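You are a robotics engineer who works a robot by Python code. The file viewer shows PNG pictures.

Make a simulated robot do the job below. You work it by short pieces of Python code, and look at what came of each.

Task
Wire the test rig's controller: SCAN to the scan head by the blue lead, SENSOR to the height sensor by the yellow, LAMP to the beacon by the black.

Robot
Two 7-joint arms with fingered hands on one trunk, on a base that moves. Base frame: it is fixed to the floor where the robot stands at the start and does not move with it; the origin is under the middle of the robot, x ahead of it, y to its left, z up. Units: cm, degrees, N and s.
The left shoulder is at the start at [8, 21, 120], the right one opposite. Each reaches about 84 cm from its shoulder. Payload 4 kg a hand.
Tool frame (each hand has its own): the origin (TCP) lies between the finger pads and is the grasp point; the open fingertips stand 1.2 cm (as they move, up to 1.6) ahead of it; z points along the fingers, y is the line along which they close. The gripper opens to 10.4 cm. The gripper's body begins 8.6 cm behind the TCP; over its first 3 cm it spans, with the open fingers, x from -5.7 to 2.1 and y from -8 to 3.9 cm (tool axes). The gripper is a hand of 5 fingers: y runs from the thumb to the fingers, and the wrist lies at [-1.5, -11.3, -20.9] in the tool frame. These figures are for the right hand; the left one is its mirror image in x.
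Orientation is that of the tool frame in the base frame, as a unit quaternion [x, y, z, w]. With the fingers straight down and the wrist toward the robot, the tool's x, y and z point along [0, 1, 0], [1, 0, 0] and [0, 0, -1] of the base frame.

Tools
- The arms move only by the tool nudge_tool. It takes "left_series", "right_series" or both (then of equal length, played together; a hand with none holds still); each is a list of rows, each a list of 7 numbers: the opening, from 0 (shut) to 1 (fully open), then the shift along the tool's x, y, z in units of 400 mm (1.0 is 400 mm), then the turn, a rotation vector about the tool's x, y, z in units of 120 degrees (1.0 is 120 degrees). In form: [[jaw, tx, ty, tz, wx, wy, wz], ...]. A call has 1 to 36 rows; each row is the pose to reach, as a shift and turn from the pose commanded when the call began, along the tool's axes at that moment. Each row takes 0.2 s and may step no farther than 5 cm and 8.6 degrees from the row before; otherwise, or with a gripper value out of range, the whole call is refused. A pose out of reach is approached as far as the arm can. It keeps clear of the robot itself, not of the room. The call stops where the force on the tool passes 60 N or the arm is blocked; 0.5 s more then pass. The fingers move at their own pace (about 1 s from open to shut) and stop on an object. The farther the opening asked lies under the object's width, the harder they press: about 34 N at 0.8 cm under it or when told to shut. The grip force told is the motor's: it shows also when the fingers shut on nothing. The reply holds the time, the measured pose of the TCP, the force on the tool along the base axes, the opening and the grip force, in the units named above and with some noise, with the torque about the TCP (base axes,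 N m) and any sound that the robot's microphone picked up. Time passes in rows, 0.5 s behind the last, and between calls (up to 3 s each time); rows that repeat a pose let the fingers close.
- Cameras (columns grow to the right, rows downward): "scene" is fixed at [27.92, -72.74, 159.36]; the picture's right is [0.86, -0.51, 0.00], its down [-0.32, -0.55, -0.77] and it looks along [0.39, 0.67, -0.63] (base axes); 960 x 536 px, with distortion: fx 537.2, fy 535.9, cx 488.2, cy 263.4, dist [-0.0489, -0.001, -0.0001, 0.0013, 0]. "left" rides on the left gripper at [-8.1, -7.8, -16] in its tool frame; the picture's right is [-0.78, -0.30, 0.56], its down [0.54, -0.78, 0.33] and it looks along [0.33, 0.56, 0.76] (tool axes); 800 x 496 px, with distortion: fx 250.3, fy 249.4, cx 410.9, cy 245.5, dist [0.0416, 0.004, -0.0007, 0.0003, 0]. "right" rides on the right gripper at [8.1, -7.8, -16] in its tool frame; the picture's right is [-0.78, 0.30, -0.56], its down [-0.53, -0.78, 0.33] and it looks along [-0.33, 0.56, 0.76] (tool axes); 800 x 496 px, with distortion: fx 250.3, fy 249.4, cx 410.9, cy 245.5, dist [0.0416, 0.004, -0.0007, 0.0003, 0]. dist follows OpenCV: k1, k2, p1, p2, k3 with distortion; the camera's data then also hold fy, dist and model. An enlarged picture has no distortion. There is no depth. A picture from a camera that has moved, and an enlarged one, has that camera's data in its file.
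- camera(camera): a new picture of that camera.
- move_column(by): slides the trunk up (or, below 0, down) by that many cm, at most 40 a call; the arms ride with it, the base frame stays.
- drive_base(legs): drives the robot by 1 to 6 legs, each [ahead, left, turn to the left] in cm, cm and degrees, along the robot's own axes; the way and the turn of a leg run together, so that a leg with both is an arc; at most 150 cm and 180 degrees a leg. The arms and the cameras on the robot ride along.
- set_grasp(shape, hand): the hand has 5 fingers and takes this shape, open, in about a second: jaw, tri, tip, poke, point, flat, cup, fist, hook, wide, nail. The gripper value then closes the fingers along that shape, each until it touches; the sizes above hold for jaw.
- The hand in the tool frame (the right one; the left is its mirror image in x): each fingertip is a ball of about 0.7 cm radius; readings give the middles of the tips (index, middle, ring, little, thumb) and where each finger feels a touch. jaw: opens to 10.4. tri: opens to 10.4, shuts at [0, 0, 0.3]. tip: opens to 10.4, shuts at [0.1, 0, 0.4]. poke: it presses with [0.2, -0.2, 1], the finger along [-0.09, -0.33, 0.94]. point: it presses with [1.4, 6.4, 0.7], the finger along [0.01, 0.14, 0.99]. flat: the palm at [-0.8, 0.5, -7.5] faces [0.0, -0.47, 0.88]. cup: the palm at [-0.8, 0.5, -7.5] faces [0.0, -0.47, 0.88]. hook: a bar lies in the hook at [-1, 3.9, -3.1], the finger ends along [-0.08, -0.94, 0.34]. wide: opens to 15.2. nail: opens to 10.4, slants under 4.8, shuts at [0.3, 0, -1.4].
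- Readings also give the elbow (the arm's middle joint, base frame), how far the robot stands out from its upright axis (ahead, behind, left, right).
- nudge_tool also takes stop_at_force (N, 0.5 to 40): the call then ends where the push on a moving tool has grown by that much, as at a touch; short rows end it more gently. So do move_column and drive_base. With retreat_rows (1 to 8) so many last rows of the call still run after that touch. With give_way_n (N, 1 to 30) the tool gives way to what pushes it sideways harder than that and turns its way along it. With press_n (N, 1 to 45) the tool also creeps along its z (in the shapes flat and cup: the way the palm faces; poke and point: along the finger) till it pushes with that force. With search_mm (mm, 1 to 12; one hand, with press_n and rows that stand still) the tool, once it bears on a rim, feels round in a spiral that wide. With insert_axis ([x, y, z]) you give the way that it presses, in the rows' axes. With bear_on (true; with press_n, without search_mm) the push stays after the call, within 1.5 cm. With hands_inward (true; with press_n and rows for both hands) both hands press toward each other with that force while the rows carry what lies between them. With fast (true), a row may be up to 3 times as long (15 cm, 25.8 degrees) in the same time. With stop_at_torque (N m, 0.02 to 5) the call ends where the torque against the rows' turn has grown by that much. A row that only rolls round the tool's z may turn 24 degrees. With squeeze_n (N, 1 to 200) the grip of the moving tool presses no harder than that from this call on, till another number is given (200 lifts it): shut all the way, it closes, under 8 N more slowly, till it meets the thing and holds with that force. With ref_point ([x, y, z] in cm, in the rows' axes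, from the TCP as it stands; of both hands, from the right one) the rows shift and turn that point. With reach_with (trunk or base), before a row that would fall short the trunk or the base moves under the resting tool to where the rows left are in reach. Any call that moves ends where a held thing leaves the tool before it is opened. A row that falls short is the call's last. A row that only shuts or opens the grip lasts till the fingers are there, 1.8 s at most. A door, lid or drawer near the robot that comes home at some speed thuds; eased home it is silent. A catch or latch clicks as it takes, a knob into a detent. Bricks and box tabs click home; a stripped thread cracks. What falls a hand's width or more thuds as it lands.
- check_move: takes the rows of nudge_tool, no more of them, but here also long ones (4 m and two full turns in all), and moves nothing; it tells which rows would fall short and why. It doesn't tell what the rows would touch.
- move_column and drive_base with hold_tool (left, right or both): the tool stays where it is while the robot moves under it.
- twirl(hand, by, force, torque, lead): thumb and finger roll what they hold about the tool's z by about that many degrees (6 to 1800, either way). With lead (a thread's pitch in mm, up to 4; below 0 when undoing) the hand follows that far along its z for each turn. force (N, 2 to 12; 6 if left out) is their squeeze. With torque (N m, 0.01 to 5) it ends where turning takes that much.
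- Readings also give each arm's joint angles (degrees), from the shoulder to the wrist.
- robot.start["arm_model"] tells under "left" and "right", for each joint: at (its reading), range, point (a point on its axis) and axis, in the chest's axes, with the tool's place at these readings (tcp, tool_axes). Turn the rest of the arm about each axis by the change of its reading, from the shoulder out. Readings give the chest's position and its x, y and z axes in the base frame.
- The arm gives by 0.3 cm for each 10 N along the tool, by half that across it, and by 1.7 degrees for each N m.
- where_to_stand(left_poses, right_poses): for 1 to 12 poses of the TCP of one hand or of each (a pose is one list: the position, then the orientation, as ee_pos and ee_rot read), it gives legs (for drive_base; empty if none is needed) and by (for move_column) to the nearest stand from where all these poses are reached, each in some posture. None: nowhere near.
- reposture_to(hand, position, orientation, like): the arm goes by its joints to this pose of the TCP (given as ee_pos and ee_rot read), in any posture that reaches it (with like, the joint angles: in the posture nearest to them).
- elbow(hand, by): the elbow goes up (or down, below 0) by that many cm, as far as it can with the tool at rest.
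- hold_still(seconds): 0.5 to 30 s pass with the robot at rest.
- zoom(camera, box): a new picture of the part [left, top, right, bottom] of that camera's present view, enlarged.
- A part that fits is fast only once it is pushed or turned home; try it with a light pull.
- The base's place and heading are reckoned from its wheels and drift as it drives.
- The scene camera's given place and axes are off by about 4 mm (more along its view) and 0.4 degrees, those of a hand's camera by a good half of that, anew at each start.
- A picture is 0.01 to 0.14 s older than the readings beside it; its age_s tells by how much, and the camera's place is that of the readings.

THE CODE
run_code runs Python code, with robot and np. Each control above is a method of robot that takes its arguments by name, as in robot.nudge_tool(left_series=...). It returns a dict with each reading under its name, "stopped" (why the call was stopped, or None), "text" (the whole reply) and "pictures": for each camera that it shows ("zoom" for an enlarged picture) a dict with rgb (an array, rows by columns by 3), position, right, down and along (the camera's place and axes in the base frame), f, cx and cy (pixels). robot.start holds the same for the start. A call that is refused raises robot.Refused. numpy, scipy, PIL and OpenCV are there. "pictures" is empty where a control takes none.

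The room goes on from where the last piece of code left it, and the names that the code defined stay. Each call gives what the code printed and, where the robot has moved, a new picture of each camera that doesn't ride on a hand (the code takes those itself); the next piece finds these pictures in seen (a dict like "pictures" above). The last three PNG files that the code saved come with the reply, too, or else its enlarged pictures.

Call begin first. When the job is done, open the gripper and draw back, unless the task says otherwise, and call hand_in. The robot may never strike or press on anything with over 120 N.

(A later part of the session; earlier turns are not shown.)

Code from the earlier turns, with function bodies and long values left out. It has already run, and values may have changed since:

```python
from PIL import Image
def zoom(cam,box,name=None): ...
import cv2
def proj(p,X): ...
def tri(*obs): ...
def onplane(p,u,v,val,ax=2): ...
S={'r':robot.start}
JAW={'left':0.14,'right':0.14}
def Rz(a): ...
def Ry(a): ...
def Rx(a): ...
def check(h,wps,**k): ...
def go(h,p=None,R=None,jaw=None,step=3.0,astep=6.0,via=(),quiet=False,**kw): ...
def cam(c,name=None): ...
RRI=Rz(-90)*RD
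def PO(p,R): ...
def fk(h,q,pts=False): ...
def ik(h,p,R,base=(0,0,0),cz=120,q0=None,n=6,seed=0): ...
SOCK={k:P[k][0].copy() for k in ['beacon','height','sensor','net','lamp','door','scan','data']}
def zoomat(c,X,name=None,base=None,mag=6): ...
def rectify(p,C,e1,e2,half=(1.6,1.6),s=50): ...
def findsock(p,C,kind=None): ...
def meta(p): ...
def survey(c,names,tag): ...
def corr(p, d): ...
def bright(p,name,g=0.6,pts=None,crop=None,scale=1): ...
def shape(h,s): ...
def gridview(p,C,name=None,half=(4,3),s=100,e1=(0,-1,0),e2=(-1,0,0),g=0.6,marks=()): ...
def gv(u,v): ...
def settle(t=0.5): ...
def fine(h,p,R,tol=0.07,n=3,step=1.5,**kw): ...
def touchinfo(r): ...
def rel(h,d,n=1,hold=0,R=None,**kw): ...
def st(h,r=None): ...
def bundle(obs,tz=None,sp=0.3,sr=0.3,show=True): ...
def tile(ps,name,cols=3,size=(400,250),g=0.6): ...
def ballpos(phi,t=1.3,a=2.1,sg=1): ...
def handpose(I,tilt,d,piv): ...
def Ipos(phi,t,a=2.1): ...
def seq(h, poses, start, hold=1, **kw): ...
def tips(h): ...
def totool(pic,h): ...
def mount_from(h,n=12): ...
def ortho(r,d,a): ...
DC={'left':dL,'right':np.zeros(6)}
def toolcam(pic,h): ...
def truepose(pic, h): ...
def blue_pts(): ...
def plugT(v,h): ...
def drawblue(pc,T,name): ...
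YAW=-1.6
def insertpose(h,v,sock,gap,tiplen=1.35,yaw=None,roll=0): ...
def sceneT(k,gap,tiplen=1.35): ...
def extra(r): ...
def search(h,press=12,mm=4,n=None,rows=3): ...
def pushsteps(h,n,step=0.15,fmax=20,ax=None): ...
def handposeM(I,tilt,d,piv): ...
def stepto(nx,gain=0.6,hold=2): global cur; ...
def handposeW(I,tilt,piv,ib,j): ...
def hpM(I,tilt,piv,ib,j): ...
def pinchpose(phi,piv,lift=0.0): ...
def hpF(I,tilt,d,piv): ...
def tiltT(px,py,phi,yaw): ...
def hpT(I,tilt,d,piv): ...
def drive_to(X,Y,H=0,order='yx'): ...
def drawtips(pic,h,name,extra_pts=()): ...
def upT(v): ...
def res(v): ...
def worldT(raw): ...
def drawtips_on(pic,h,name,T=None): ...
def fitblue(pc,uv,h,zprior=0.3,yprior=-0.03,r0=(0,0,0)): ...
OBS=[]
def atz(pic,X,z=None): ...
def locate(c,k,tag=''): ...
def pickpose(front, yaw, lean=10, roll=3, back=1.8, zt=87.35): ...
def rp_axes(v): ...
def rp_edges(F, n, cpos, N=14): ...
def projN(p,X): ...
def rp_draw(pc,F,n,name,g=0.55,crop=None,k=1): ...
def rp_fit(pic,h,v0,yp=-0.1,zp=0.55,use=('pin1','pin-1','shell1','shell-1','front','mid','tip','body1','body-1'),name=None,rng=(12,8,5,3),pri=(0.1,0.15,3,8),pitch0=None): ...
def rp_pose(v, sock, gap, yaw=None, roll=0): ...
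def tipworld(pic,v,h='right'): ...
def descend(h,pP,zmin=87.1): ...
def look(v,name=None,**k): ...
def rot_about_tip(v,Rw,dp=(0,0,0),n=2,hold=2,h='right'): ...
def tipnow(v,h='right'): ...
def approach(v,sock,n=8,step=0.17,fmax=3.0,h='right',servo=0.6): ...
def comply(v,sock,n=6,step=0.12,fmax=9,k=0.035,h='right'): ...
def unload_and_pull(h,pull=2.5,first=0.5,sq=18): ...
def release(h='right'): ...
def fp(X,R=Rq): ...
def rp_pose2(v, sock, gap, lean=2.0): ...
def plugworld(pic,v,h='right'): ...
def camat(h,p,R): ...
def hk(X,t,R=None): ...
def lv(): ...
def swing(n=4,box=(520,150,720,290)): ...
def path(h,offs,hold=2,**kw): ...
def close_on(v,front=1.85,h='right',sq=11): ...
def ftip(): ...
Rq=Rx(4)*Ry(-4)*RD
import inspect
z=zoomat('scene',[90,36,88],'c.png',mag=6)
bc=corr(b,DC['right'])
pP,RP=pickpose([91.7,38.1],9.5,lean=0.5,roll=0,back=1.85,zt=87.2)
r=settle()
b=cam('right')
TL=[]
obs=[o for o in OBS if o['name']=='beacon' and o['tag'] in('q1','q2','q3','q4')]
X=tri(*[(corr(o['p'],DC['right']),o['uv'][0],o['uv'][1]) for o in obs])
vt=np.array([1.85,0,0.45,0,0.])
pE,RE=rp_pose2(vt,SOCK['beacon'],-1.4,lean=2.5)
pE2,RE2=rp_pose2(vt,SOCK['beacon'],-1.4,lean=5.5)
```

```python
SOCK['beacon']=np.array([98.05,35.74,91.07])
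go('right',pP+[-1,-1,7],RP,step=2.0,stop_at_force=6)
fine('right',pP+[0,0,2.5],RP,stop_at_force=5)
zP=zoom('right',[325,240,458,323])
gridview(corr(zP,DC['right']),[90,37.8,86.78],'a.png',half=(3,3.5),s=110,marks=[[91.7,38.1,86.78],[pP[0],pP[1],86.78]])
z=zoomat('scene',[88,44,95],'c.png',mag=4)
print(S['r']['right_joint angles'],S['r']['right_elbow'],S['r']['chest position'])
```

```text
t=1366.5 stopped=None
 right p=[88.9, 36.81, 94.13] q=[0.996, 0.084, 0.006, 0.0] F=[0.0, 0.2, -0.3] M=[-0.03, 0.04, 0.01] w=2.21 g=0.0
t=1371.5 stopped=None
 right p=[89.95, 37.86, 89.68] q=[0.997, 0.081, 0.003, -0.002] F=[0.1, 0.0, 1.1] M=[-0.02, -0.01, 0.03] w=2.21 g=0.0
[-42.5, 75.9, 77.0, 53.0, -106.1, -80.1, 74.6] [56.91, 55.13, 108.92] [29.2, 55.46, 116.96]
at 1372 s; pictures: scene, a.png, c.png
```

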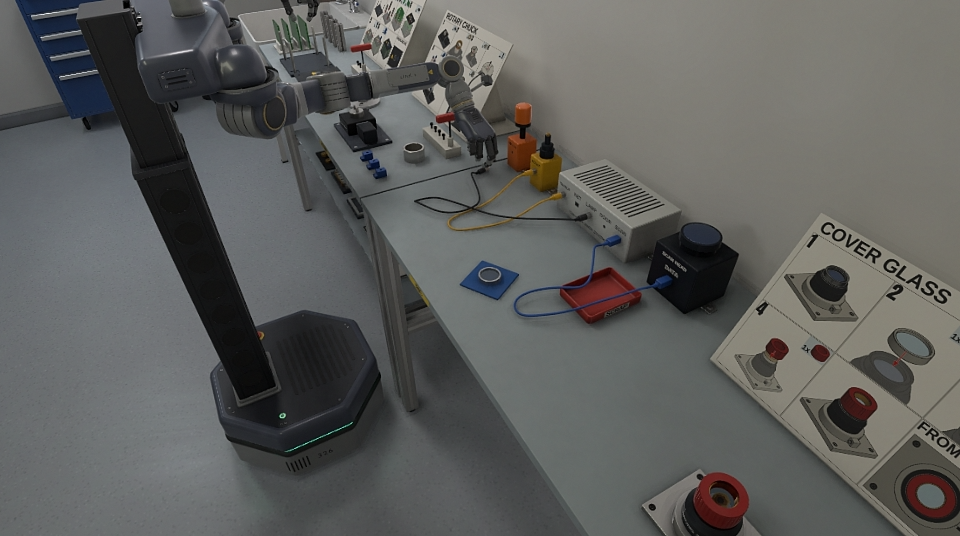

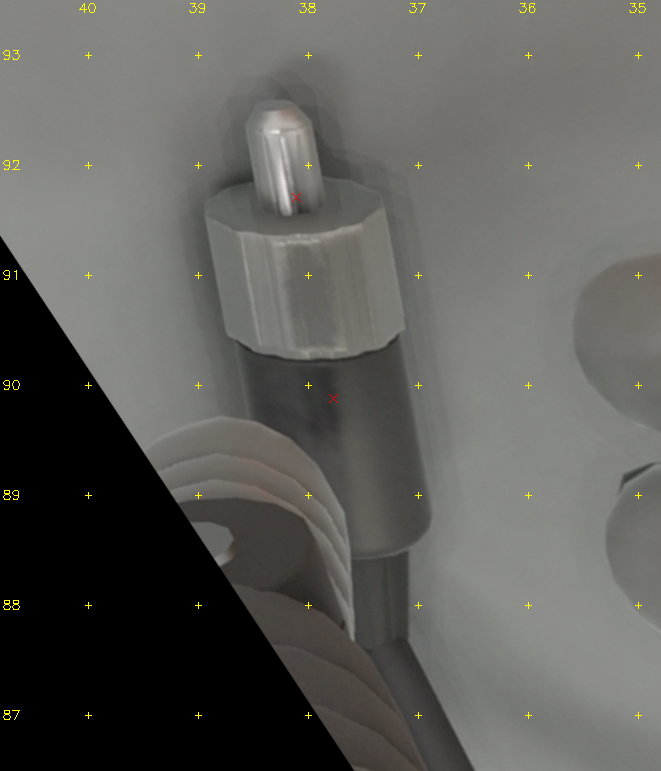

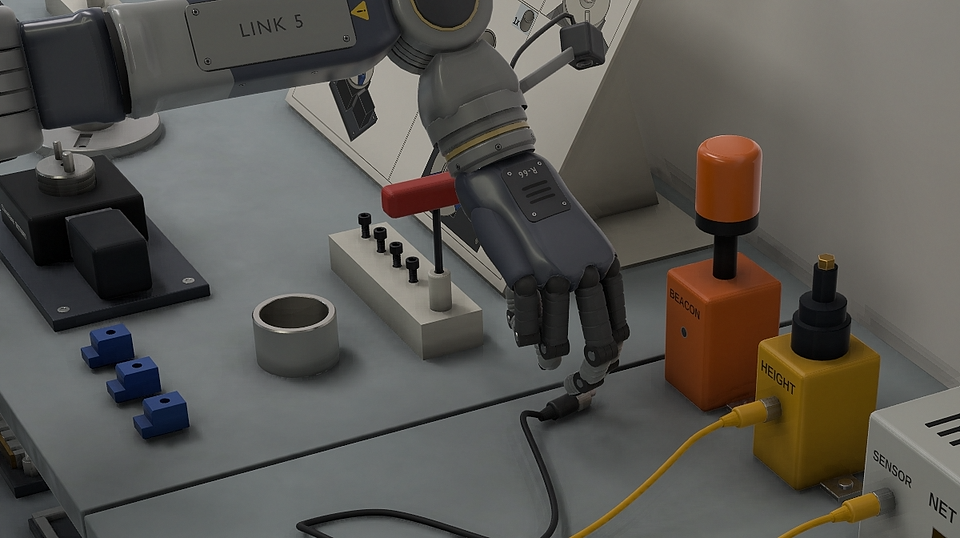

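```python
pP,RP=pickpose([91.65,38.12],9.5,lean=0.5,roll=0,back=1.85,zt=87.2)
r=descend('right',pP,zmin=87.05)
zP=zoom('right',[325,240,458,323])
v=rp_fit(zP,'right',[1.85,0,0.5,0,0],yp=0,zp=0.48,pri=(0.5,0.08,5,2),rng=(25,18,12,8,5,3),name='a.png')
z=zoomat('scene',[89,41,90],'c.png',mag=6)
```

```text
p [89.79, 37.67, 87.74] F [0.16, -0.09, 0.13] w 2.21 g 0.0 []
p [89.78, 37.7, 87.54] F [0.02, 0.11, 0.26] w 2.21 g 0.0 []
p [89.78, 37.83, 87.45] F [0.2, -0.06, -0.13] w 2.21 g 0.0 []
p [89.85, 37.62, 87.29] F [-0.35, 0.11, -0.14] w 2.21 g 0.2 []
p [89.94, 37.88, 87.25] F [-0.12, 0.02, 0.13] w 2.21 g 0.0 []
p [89.83, 37.92, 87.11] F [0.83, 0.06, 2.95] w 2.27 g 0.0 ['right_touch: [-, -, -, -, [0.39, -2.15, 1.18]]']
v [ 1.68 -0.05  0.46 -1.85 -1.5 ] tip [ 2.58 -0.08  0.43] axis at x=0 [0.  0.  0.5]
at 1378 s; pictures: scene, a.png, c.png
```

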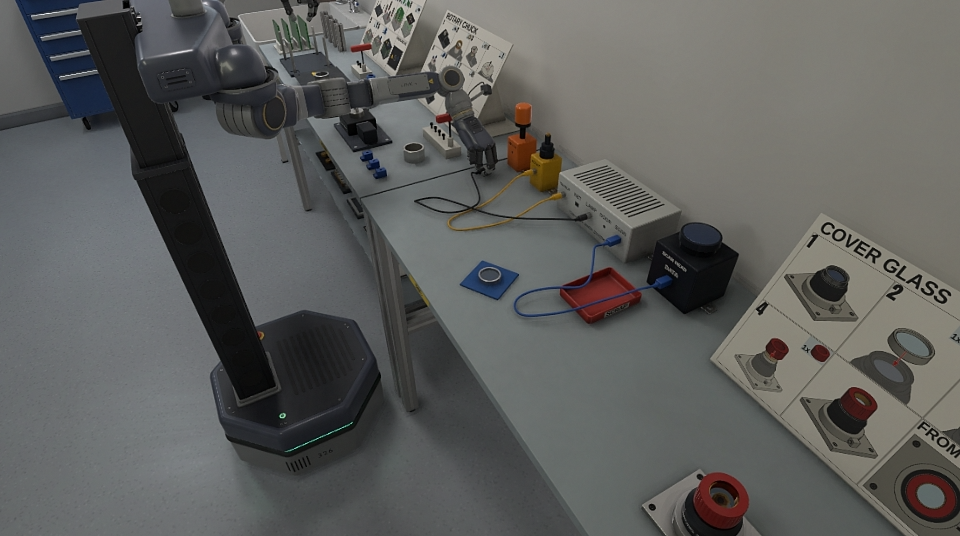

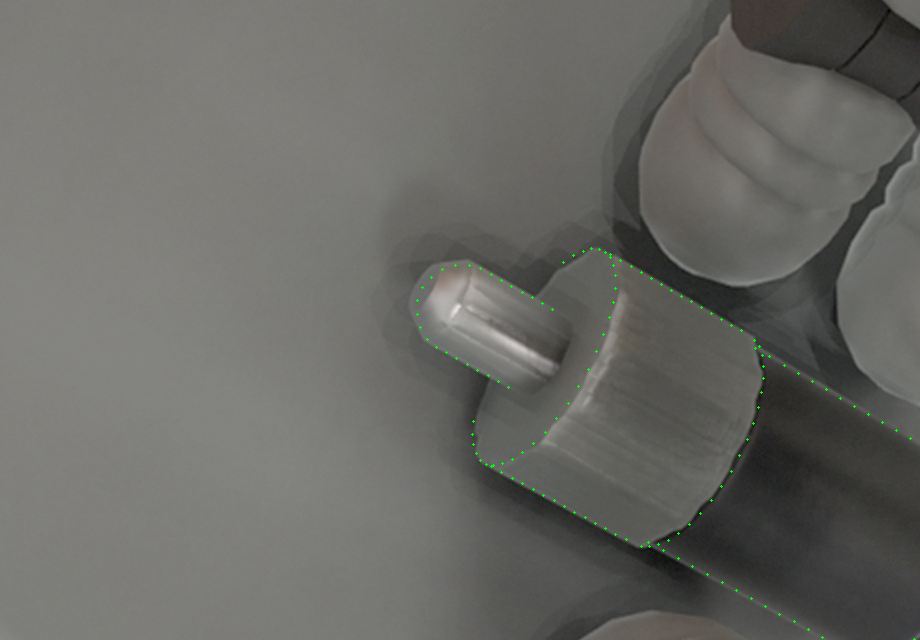

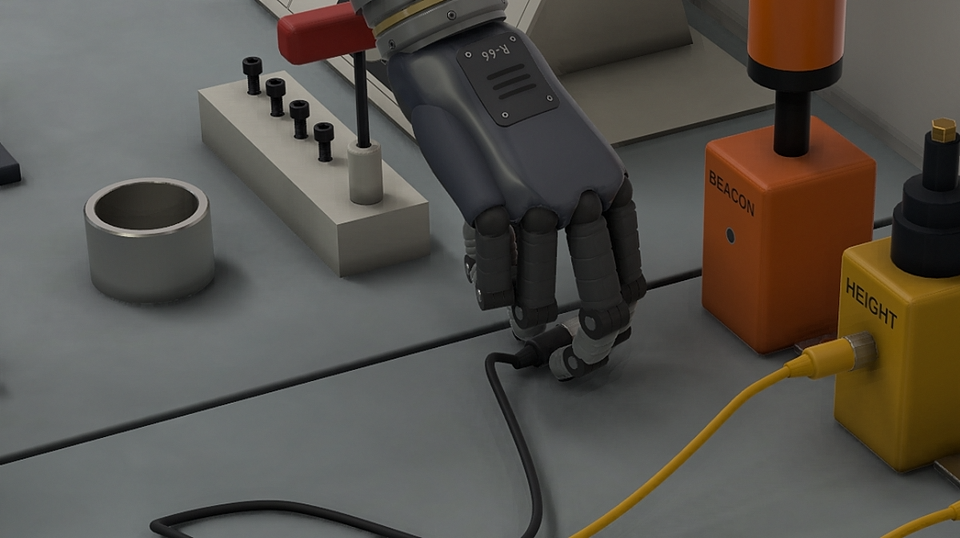

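```python
close_on(v)
v=look(np.array([1.85,-0.05,0.45,0,0]),'b.png')
if S['r']['right_width']>0.8:
    SB=SOCK['beacon']+[0,-0.15,0]
    pI,RI=rp_pose2(v,SB,3.5,lean=2.5)
    go('right',pI,RI,step=1.2,astep=4,stop_at_force=6)
    v=look(v,'a.png'); st('right',S['r']); print(S['r']['right_fingertips'])
    z=zoomat('scene',[95,36,91],'c.png',mag=6)
```

```text
p [89.71, 37.57, 87.12] F [0.19, 0.04, 2.27] w 1.66 g 3.6 ['right_touch: [[0.75, 1.16, 0.67], [-0.91, 0.85, 0.4], -, -, [0.07, -0.56, 0.24]]']
p [89.67, 37.6, 87.11] F [0.2, -0.55, 2.85] w 1.51 g 11.1 ['right_touch: [[0.78, 0.95, 0.42], [-0.8, 0.75, 0.39], -, -, [0.14, -0.66, 0.31]]']
p [89.67, 37.64, 87.81] F [0.3, 0.6, -0.3] w 1.47 g 10.9 ['right_touch: [[0.8, 0.8, 0.33], [-0.78, 0.85, 0.45], -, -, [0.2, -0.6, 0.36]]']
[[0.76, 1.2, 0.25], [-0.85, 1.3, 0.31], [-2.54, -0.36, -6.58], [-3.68, -0.41, -6.98], [0.05, -1.03, 0.26]]
v [ 1.83  0.07  0.42  0.21 -2.53] tip [2.73 0.08 0.38] axis at x=0 [0.   0.07 0.5 ]
t=1383.2 stopped=None
 right p=[91.86, 36.03, 91.19] q=[1.0, -0.01, 0.023, 0.002] F=[0.3, -0.4, -0.5] M=[0.03, 0.03, 0.0] w=1.47 g=11.3
v [ 1.78  0.12  0.52 -0.05 -2.02] tip [2.68 0.12 0.49] axis at x=0 [0.   0.12 0.58]
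p [91.86, 36.03, 91.19] F [0.2, -0.55, 2.85] w 1.47 g 11.3 ['right_touch: [[0.84, 0.73, 0.34], [-0.84, 0.83, 0.41], -, -, [0.08, -0.6, 0.28]]']
[[0.76, 1.2, 0.25], [-0.85, 1.3, 0.31], [-2.54, -0.36, -6.58], [-3.68, -0.41, -6.98], [0.05, -1.03, 0.26]]
at 1383 s; pictures: scene, b.png, a.png, c.png
```

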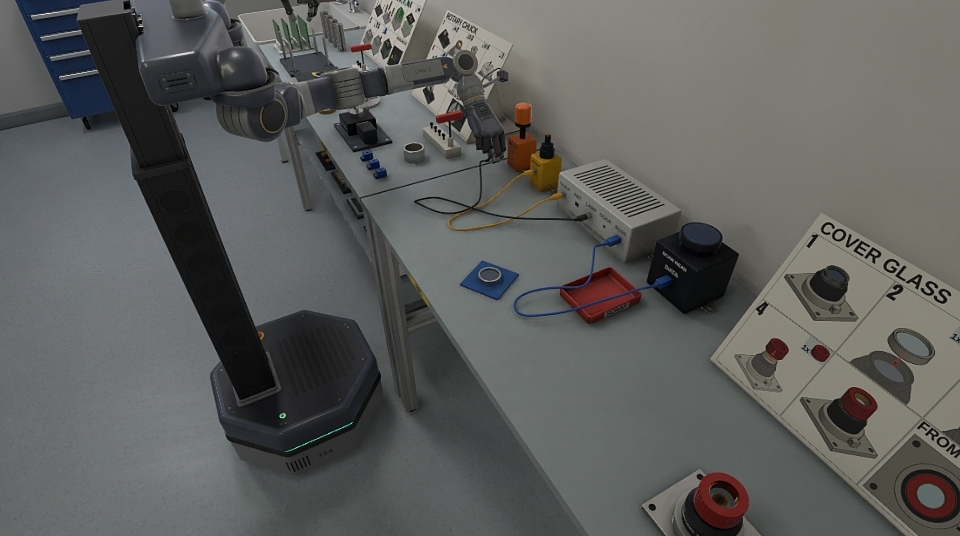

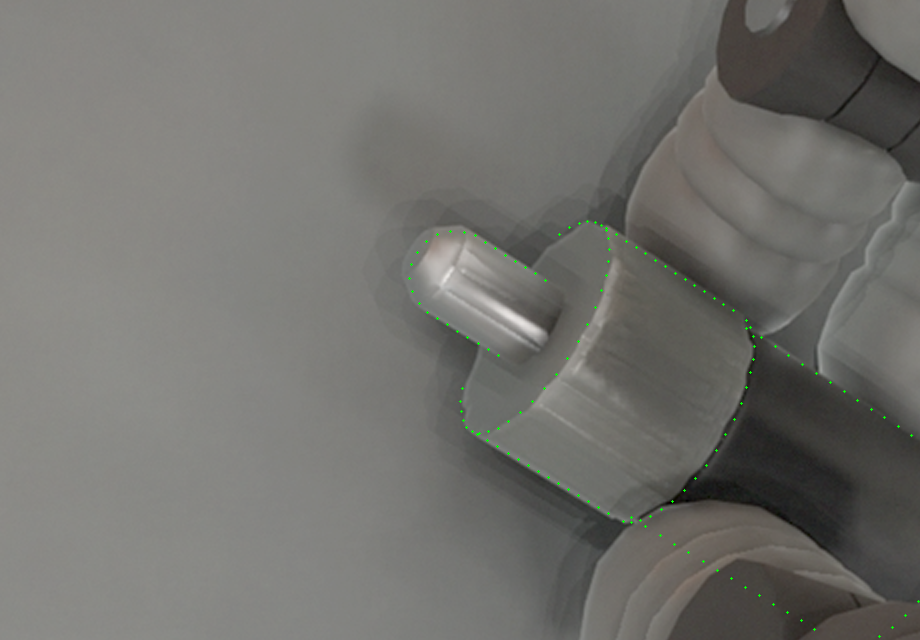

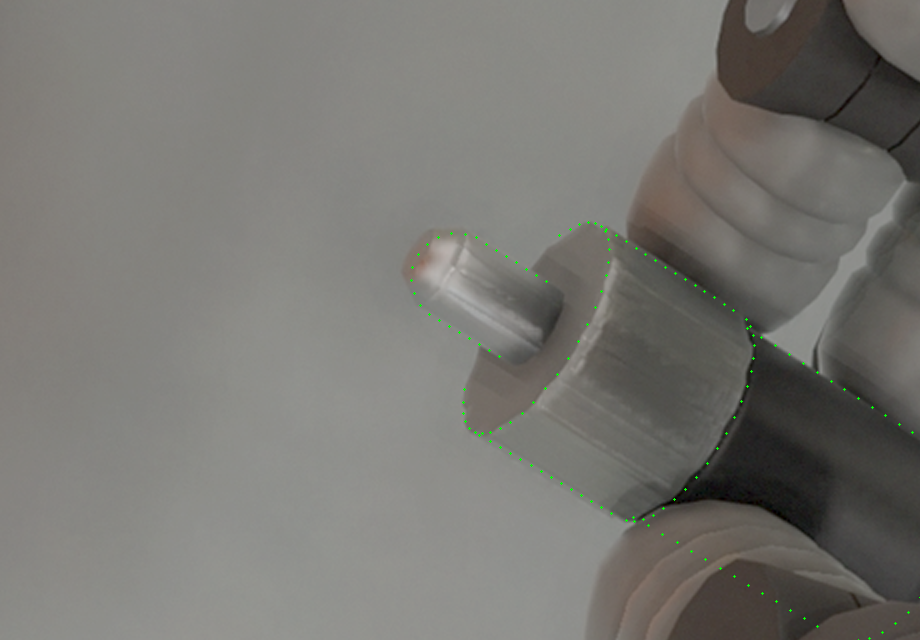

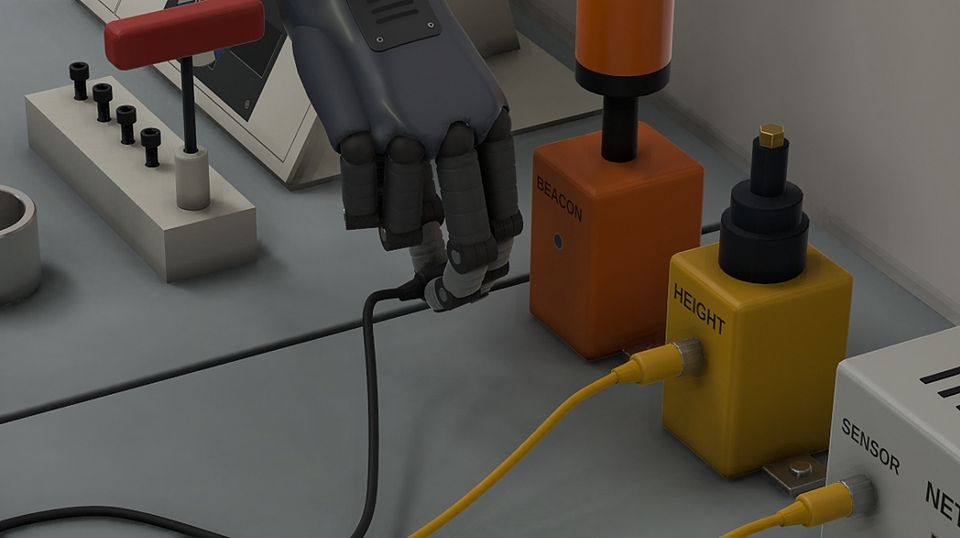

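```python
v=np.array([1.82,0.09,0.45,0.1,-2.3])
pI,RI=rp_pose2(v,SB,0.6,lean=1.5)
go('right',pI,RI,step=0.9,astep=4,stop_at_force=4)
r=settle()
z=zoom('right',[325,240,458,323]); Image.fromarray((255*(z['rgb']/255.)**0.6).astype(np.uint8)).save('a.png')
t,_=tipnow(v); print('tip-sock',(t-SB).round(2), r['right_width'], r['right_mean force'])
z=zoomat('scene',[97,36,91],'c.png',mag=6)
```

```text
t=1384.8 stopped=None
 right p=[94.8, 35.47, 91.41] q=[1.0, -0.014, 0.012, 0.001] F=[0.1, 0.8, 0.1] M=[0.0, 0.02, -0.01] w=1.47 g=11.6
tip-sock [-0.68 -0.14 -0.08] 1.37 [-0.34, -0.31, 0.09]
at 1385 s; pictures: scene, a.png, c.png
```

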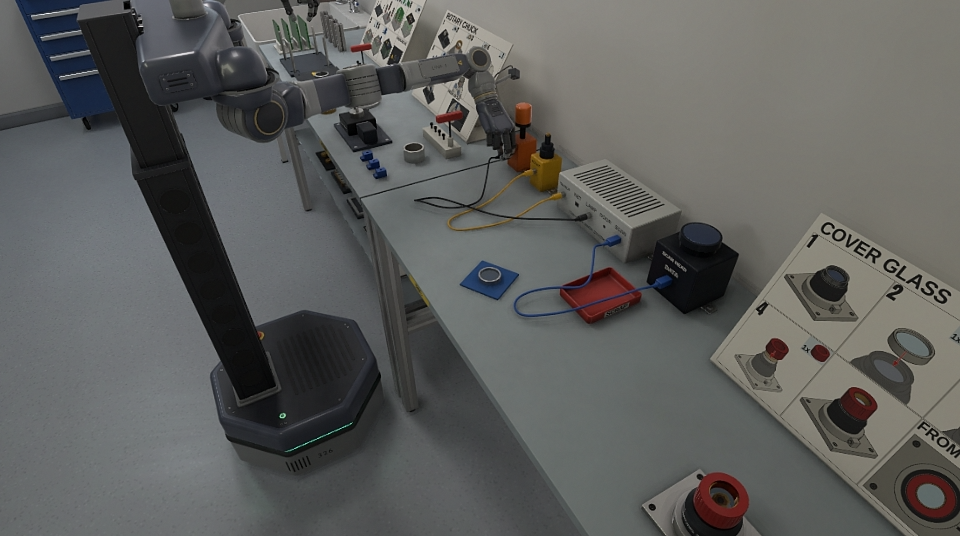

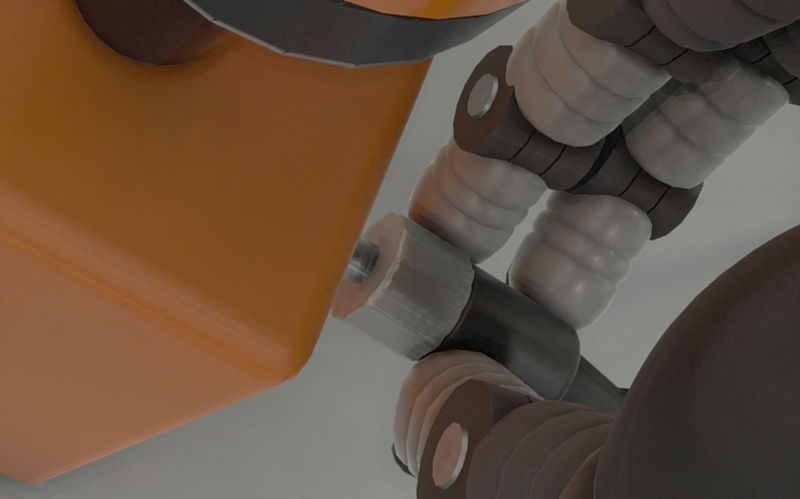

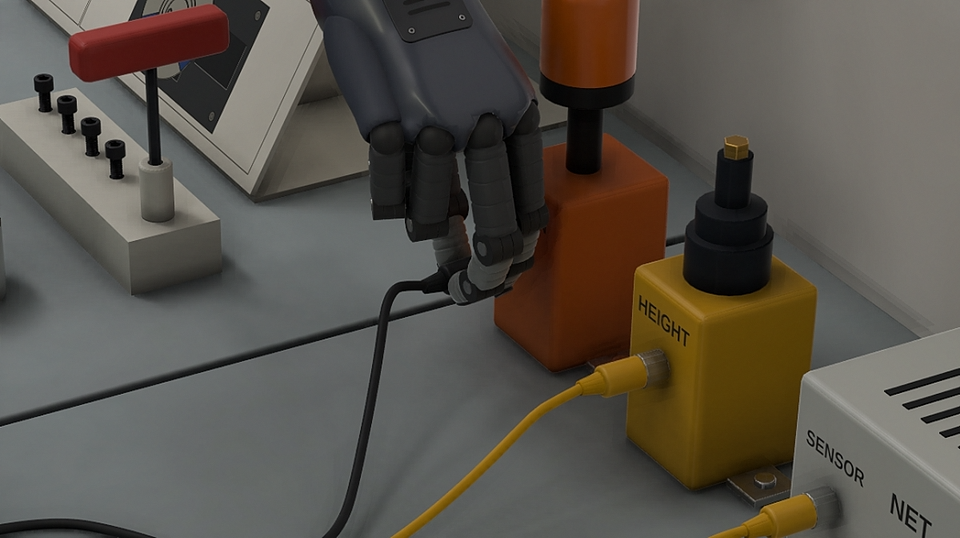

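```python
r=approach(v,SB,servo=0.45,step=0.17)
z=zoom('right',[325,240,458,323]); Image.fromarray((255*(z['rgb']/255.)**0.6).astype(np.uint8)).save('a.png')
z=zoomat('scene',[97,36,91],'c.png',mag=6)
```

```text
tip-sock [-0.51 -0.14  0.08] F [0.14 0.04 0.05] 1.35 [[0.92, 0.83, 0.43], [-0.88, 0.83, 0.32], None, None, [0.07, -0.65, 0.32]]
tip-sock [-0.11 -0.01  0.06] F [0.23 0.3  0.07] 1.28 [[0.95, 0.83, 0.52], [-0.94, 0.81, 0.33], None, None, [-0.01, -0.53, 0.34]]
tip-sock [-0.07  0.04  0.09] F [-1.34 -0.25  0.  ] 1.24 [[0.94, 0.77, 0.52], [-0.92, 0.79, 0.48], None, None, [-0.03, -0.56, 0.3]]
tip-sock [-0.02 -0.01  0.06] F [-2.6   0.48  0.18] 1.19 [[0.81, 0.74, 0.49], [-0.89, 0.77, 0.54], None, None, [-0.02, -0.55, 0.42]]
tip-sock [ 0.17 -0.1   0.09] F [-4.32  0.53 -0.25] 1.14 [[0.8, 0.85, 0.54], [-0.96, 0.85, 0.55], None, None, [0.06, -0.69, 0.45]]
at 1390 s; pictures: scene, a.png, c.png
```

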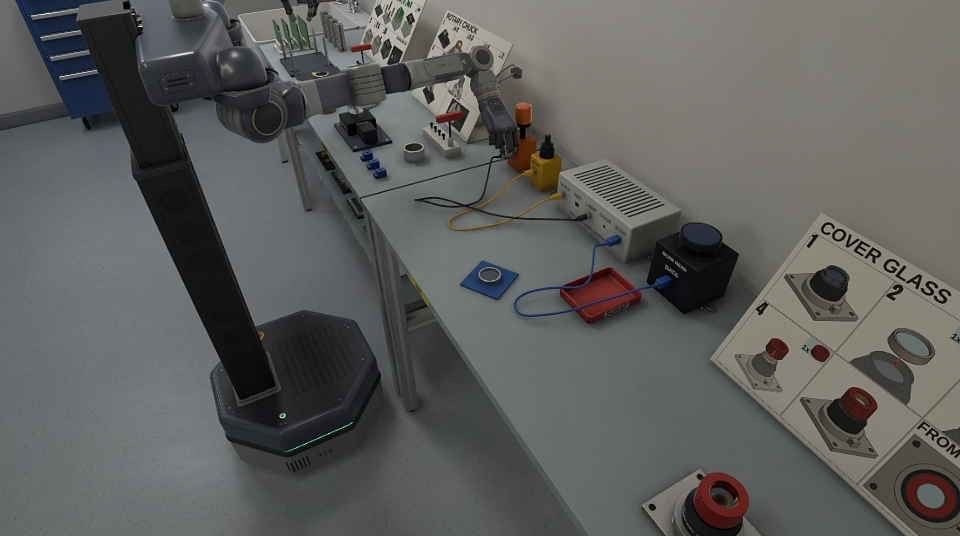

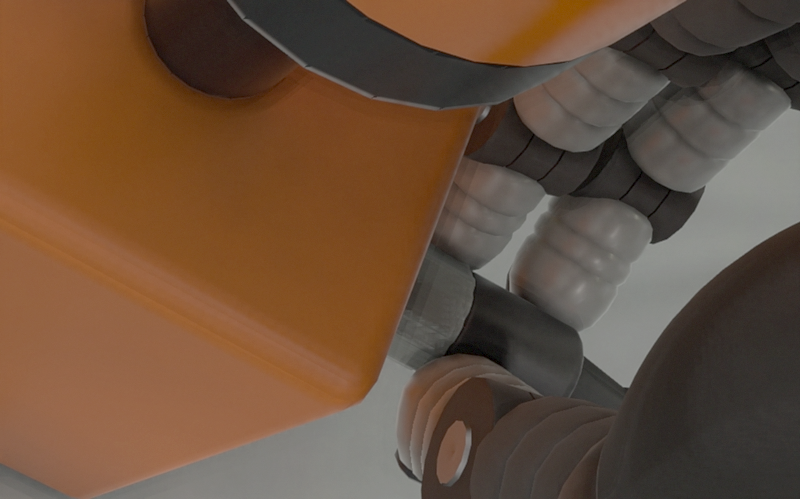

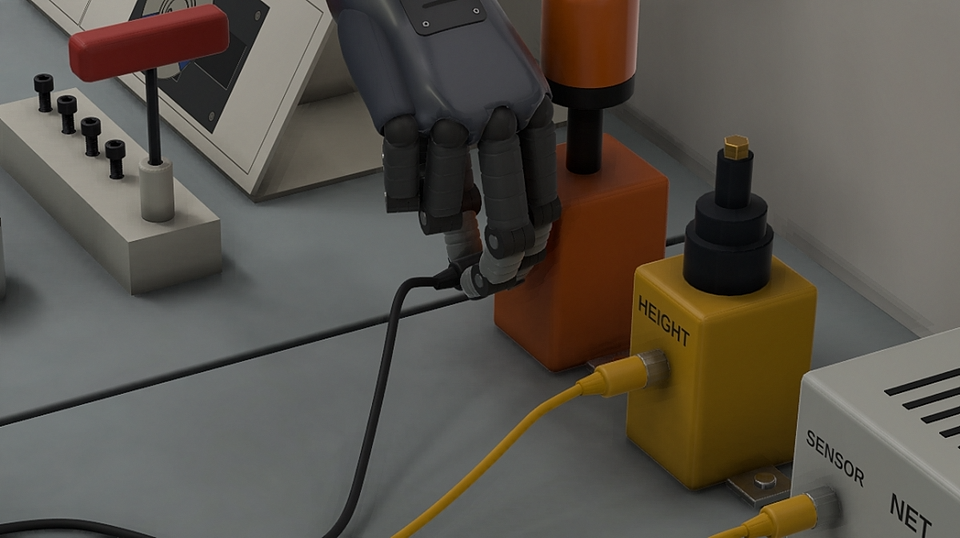

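```python
z=zoom('right',[325,240,458,323])
v2=rp_fit(z,'right',v,yp=0.09,zp=0.55,use=('mid','body1','body-1'),pri=(0.1,0.2,3,4),rng=(15,10,6,3),name='a.png',pitch0=-2)
t,_=tipnow(v2); print((t-SB).round(2))
r=settle(); print(r['right_mean force'],r['right_width'],r['right_fingertips'],r['right_ee_pos'])
```

```text
v [ 1.73  0.01  0.58 -1.99 -0.92] tip [ 2.63 -0.02  0.56] axis at x=0 [0.   0.07 0.61]
[ 0.09  0.01 -0.06]
[-4.7, 0.05, -0.16] 1.13 [[0.95, 1.23, 0.33], [-0.83, 1.24, 0.41], [-2.54, -0.36, -6.58], [-3.68, -0.41, -6.98], [0.02, -1.09, 0.19]] [95.49, 35.66, 91.51]
at 1391 s; pictures: scene, a.png
```

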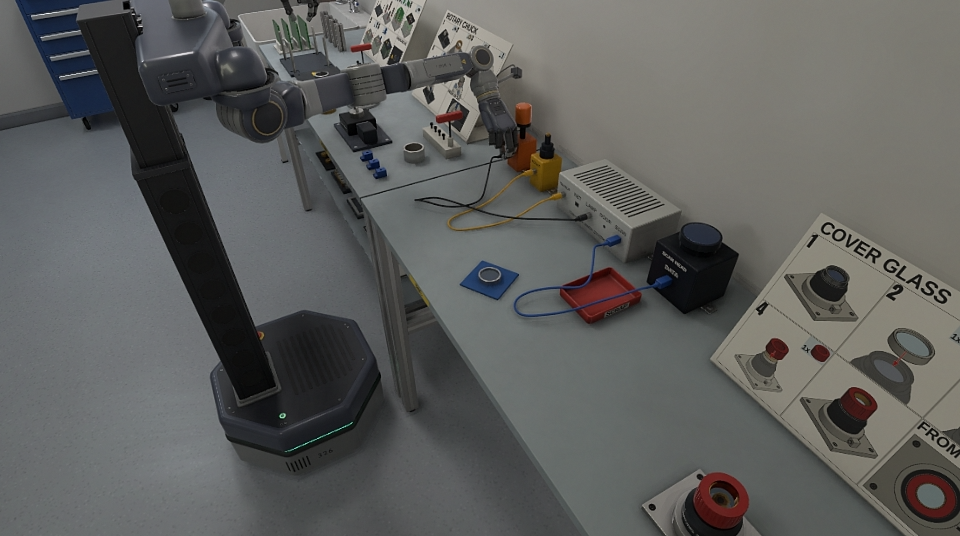

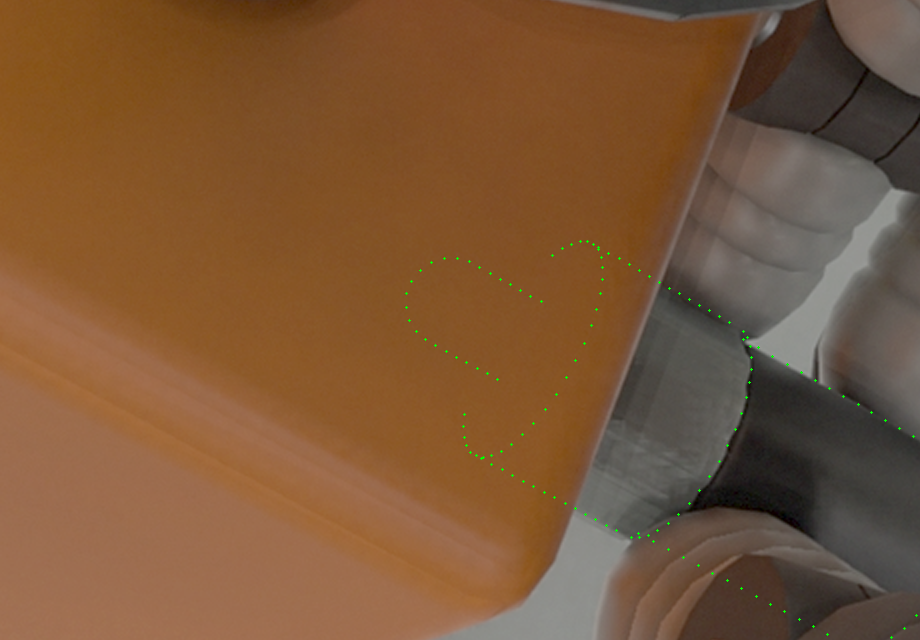

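```python
r=comply(v2,SB,n=2,step=0.13,fmax=7.5)
z=zoom('right',[325,240,458,323])
v3=rp_fit(z,'right',v2,yp=0.09,zp=0.6,use=('mid','body1','body-1'),pri=(0.1,0.2,3,4),rng=(15,10,6,3),name='a.png',pitch0=-1)
t,_=tipnow(v3); print((t-SB).round(2), r['right_fingertips'])
```

```text
tip-sock [ 0.3   0.21 -0.04] F [-5.61  0.51  0.14] 1.19 []
tip-sock [ 0.23  0.14 -0.23] F [-7.33  0.85  0.29] 1.19 []
v [ 1.62  0.07  0.62  0.05 -2.77] tip [2.52 0.07 0.58] axis at x=0 [0.   0.07 0.7 ]
[ 0.11  0.05 -0.25] [[0.68, 1.23, 0.34], [-0.95, 1.12, 0.46], [-2.54, -0.36, -6.58], [-3.68, -0.41, -6.98], [-0.04, -1.16, 0.27]]
at 1393 s; pictures: scene, a.png
```

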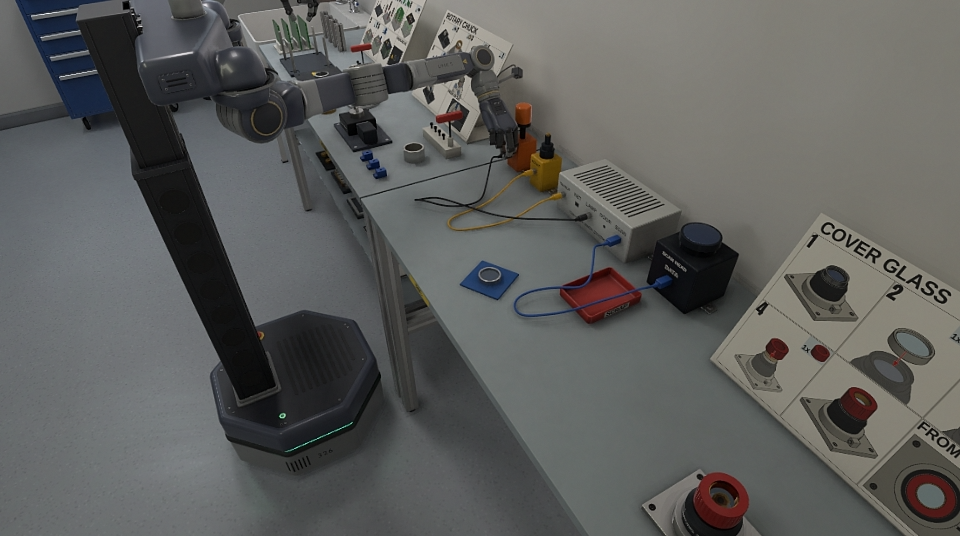

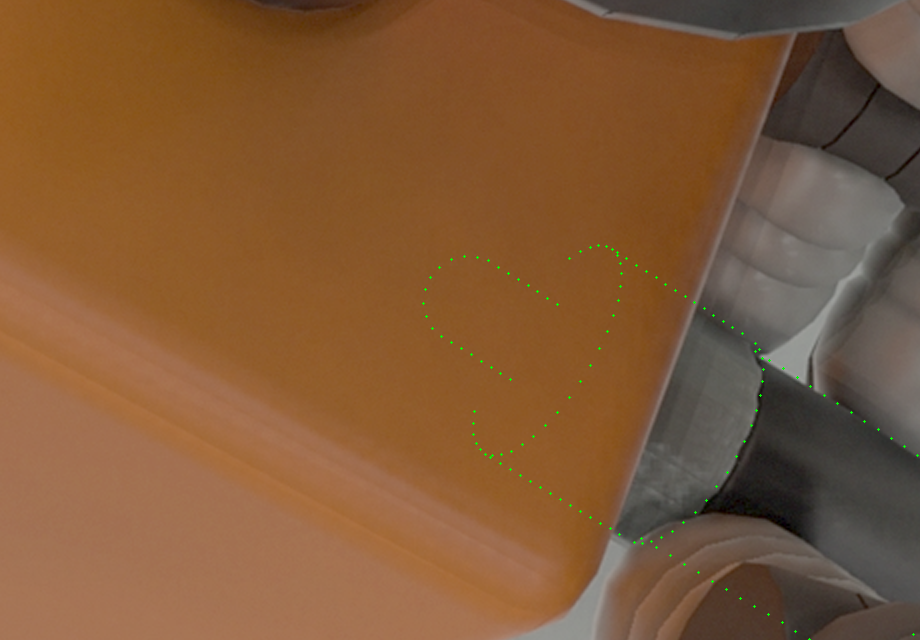

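```python
old=np.array(Image.open('c.png').convert('RGB'))
z=zoomat('scene',[97,36,91],None,mag=6); new=z['rgb']
def crop(im): return cv2.resize((255*(im[230:330,390:560]/255.)**0.55).astype(np.uint8),None,fx=5,fy=5,interpolation=cv2.INTER_CUBIC)
Image.fromarray(np.vstack([crop(old),crop(new)])).save('a.png')
def shift(a,b,box):
    x0,y0,x1,y1=box; t=a[y0:y1,x0:x1].astype(np.float32); s=b[y0-20:y1+20,x0-20:x1+20].astype(np.float32)
    m=cv2.matchTemplate(cv2.resize(s,None,fx=4,fy=4,interpolation=cv2.INTER_CUBIC),cv2.resize(t,None,fx=4,fy=4,interpolation=cv2.INTER_CUBIC),cv2.TM_CCOEFF_NORMED); _,mx,_,l=cv2.minMaxLoc(m); return np.array(l)/4-20,round(mx,2)
print('tail',shift(old,new,(420,262,455,295)),'label',shift(old,new,(635,290,700,350)),'finger',shift(old,new,(480,200,560,260)))
print(proj(z,[95,36,91]),proj(z,[96,36,91]),proj(z,[95,37,91]),proj(z,[95,36,92]))
scA=new.copy()
```

```text
tail (array([ 1.25, -0.75]), 0.99) label (array([0., 0.]), 1.0) finger (array([ 3.75, -1.5 ]), 0.9)
[443.14897255 281.58212859] [462.19519524 276.15477369] [431.59691464 272.35438449] [443.42928652 261.40420475]
at 1393 s; pictures: a.png
```

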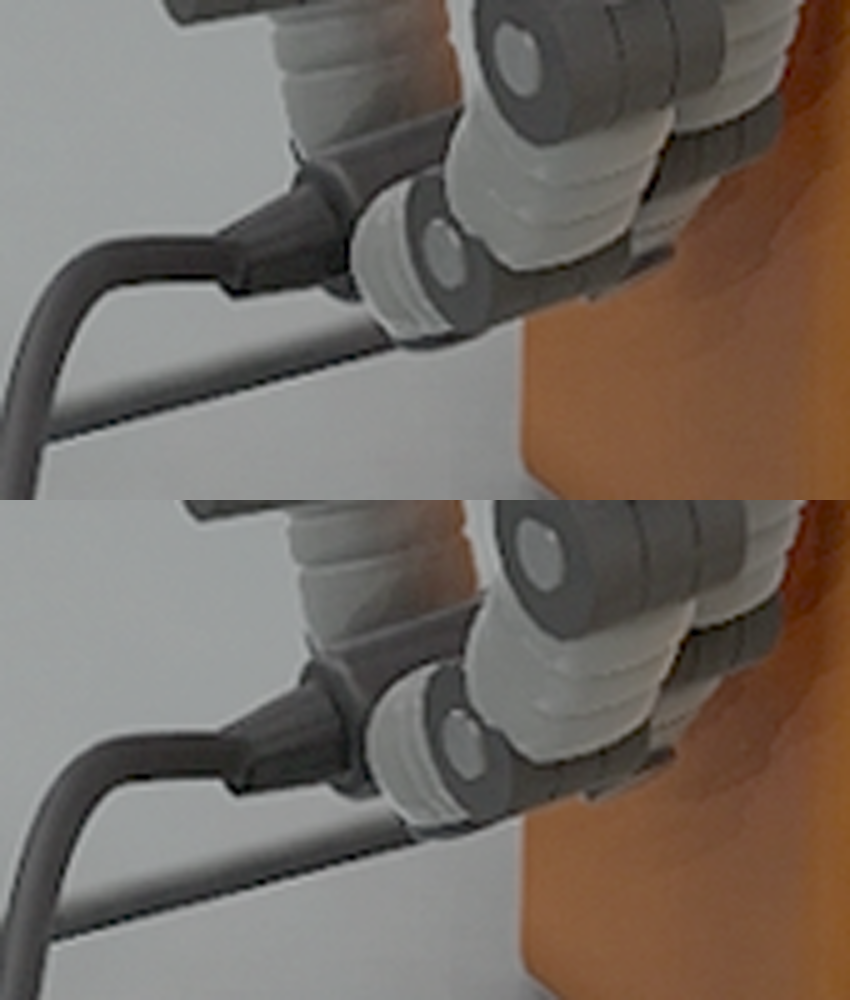

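```python
def tailshift(ref=None):
    z=zoomat('scene',[97,36,91],None,mag=6); d,m=shift(scA if ref is None else ref,z['rgb'],(420,262,455,295)); S['sc']=z['rgb']; return d,m
r=rel('right',[0,0,0],hold=2,squeeze_n=16); st('right',r); print(tailshift())
for i in range(4):
    r=comply(v2,SB,n=1,step=0.14,fmax=10.5); print('   tail',tailshift())
    if np.linalg.norm(r['right_mean force'])>10.5 or r['right_width']<0.9: break
print(r['right_fingertips'], r.get('right_touch'))
Image.fromarray(np.vstack([crop(scA),crop(S['sc'])])).save('a.png')
z=zoom('right',[325,240,458,323]); Image.fromarray((255*(z['rgb']/255.)**0.6).astype(np.uint8)).save('b.png')
```

```text
p [95.65, 35.83, 91.35] F [-7.13, 0.44, 0.52] w 1.07 g 16.0 ['right_touch: [[0.85, 0.73, 0.33], [-0.88, 0.69, 0.48], -, -, [-0.08, -0.63, 0.36]]']
(array([0.25, 1.25]), 1.0)
tip-sock [ 0.29  0.15 -0.2 ] F [-8.58  0.41  0.86] 1.07 []
   tail (array([0.75, 2.75]), 0.99)
tip-sock [ 0.36  0.16 -0.02] F [-9.49  0.14 -0.33] 1.13 []
   tail (array([ 1., -1.]), 1.0)
tip-sock [ 0.47  0.15 -0.16] F [-12.12   0.39   0.38] 1.14 []
   tail (array([ 2.5 , -1.75]), 1.0)
[[0.79, 1.21, 0.31], [-0.95, 1.12, 0.46], [-2.54, -0.36, -6.58], [-3.68, -0.41, -6.98], [-0.02, -1.06, 0.2]] [[0.83, 0.75, 0.48], [-0.92, 0.76, 0.48], None, None, [0.0, -0.64, 0.38]]
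at 1396 s; pictures: scene, a.png, b.png
```

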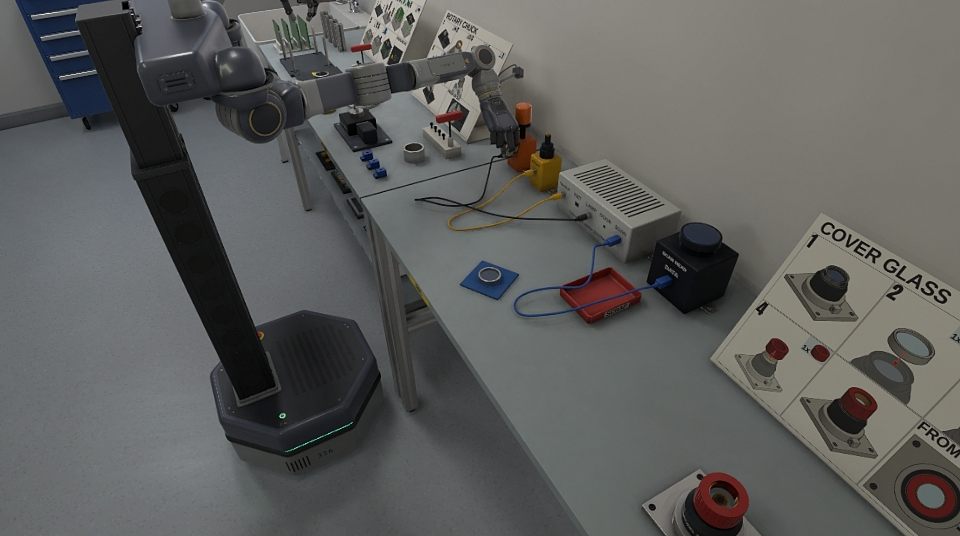

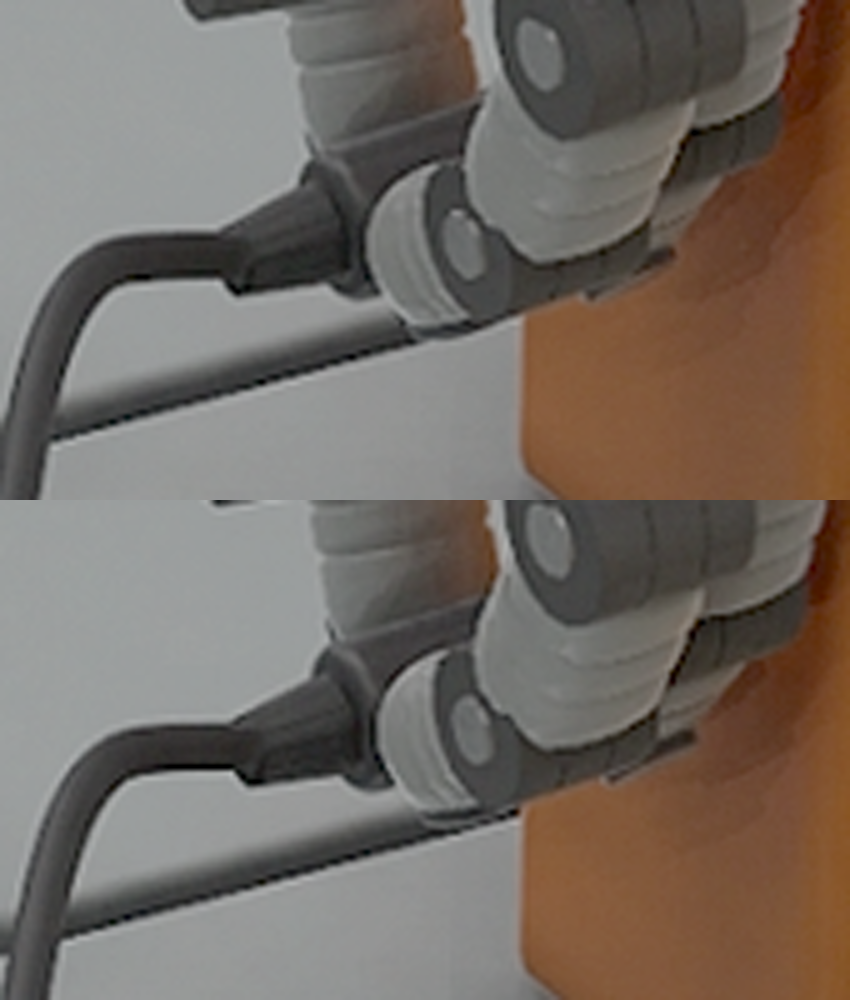

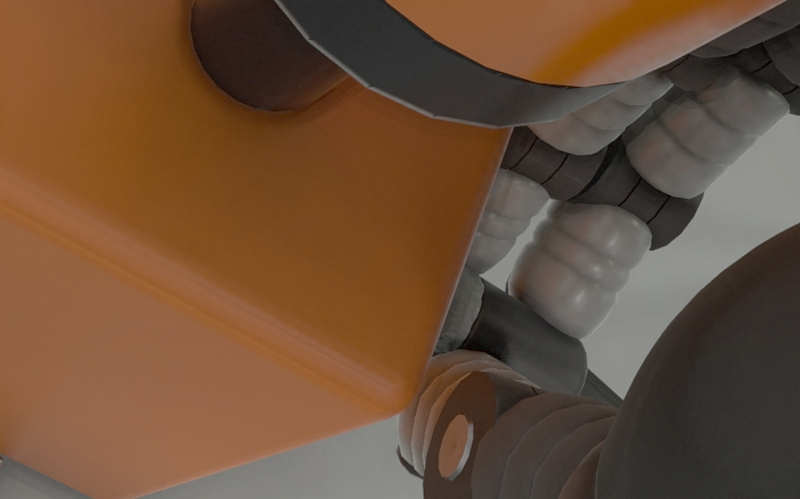

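```python
r=rel('right',[0,0.0,0.1],n=2,hold=3,R=Ry(-3.0)); st('right',r); print('   tail',tailshift())
for i in range(6):
    r=comply(v2,SB,n=1,step=0.13,fmax=17); print('   tail',tailshift(), r.get('right_touch'))
    if np.linalg.norm(r['right_mean force'])>17 or r['right_width']<0.85 or 'heard' in r['text']: break
print(r['right_fingertips'])
Image.fromarray(np.vstack([crop(scA),crop(S['sc'])])).save('a.png')
z=zoom('right',[325,240,458,323]); Image.fromarray((255*(z['rgb']/255.)**0.6).astype(np.uint8)).save('b.png')
```

```text
p [95.91, 35.92, 91.52] F [-6.8, 0.82, 0.08] w 1.13 g 15.7 ['right_touch: [[0.8, 0.8, 0.45], [-0.9, 0.75, 0.46], -, -, [0.1, -0.62, 0.4]]', 'heard: snap']
   tail (array([ 5.75, -5.75]), 0.99)
tip-sock [ 0.73  0.33 -0.03] F [-9.61  1.13 -0.01] 1.14 []
   tail (array([ 6.25, -5.25]), 0.99) [[0.78, 0.76, 0.55], [-0.95, 0.7, 0.44], None, None, [0.08, -0.6, 0.4]]
tip-sock [0.79 0.19 0.08] F [-9.58  1.36 -0.05] 1.15 []
   tail (array([ 8., -5.]), 0.99) [[0.68, 0.78, 0.39], [-0.96, 0.64, 0.36], None, None, [0.0, -0.56, 0.37]]
tip-sock [0.87 0.26 0.09] F [-11.24   0.13  -0.15] 1.16 []
   tail (array([ 8.75, -6.25]), 0.99) [[0.71, 0.82, 0.35], [-0.9, 0.76, 0.5], None, None, [0.02, -0.59, 0.39]]
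tip-sock [0.89 0.26 0.11] F [-12.33  -0.14   0.27] 1.16 []
   tail (array([ 9., -7.]), 0.99) [[0.75, 0.86, 0.37], [-0.9, 0.63, 0.4], None, None, [0.07, -0.66, 0.4]]
tip-sock [0.93 0.16 0.04] F [-13.74   0.38   1.12] 1.16 []
   tail (array([ 9.5 , -6.25]), 0.99) [[0.78, 0.75, 0.37], [-0.95, 0.71, 0.39], None, None, [-0.16, -0.62, 0.43]]
tip-sock [0.98 0.15 0.24] F [-15.82   0.03   0.72] 1.16 []
   tail (array([ 9.75, -7.5 ]), 0.99) [[0.74, 0.8, 0.35], [-0.9, 0.72, 0.41], None, None, [-0.13, -0.55, 0.43]]
[[0.64, 1.15, 0.27], [-0.84, 1.19, 0.36], [-2.54, -0.36, -6.58], [-3.68, -0.41, -6.98], [-0.06, -1.14, 0.22]]
at 1403 s; pictures: scene, a.png, b.png
```

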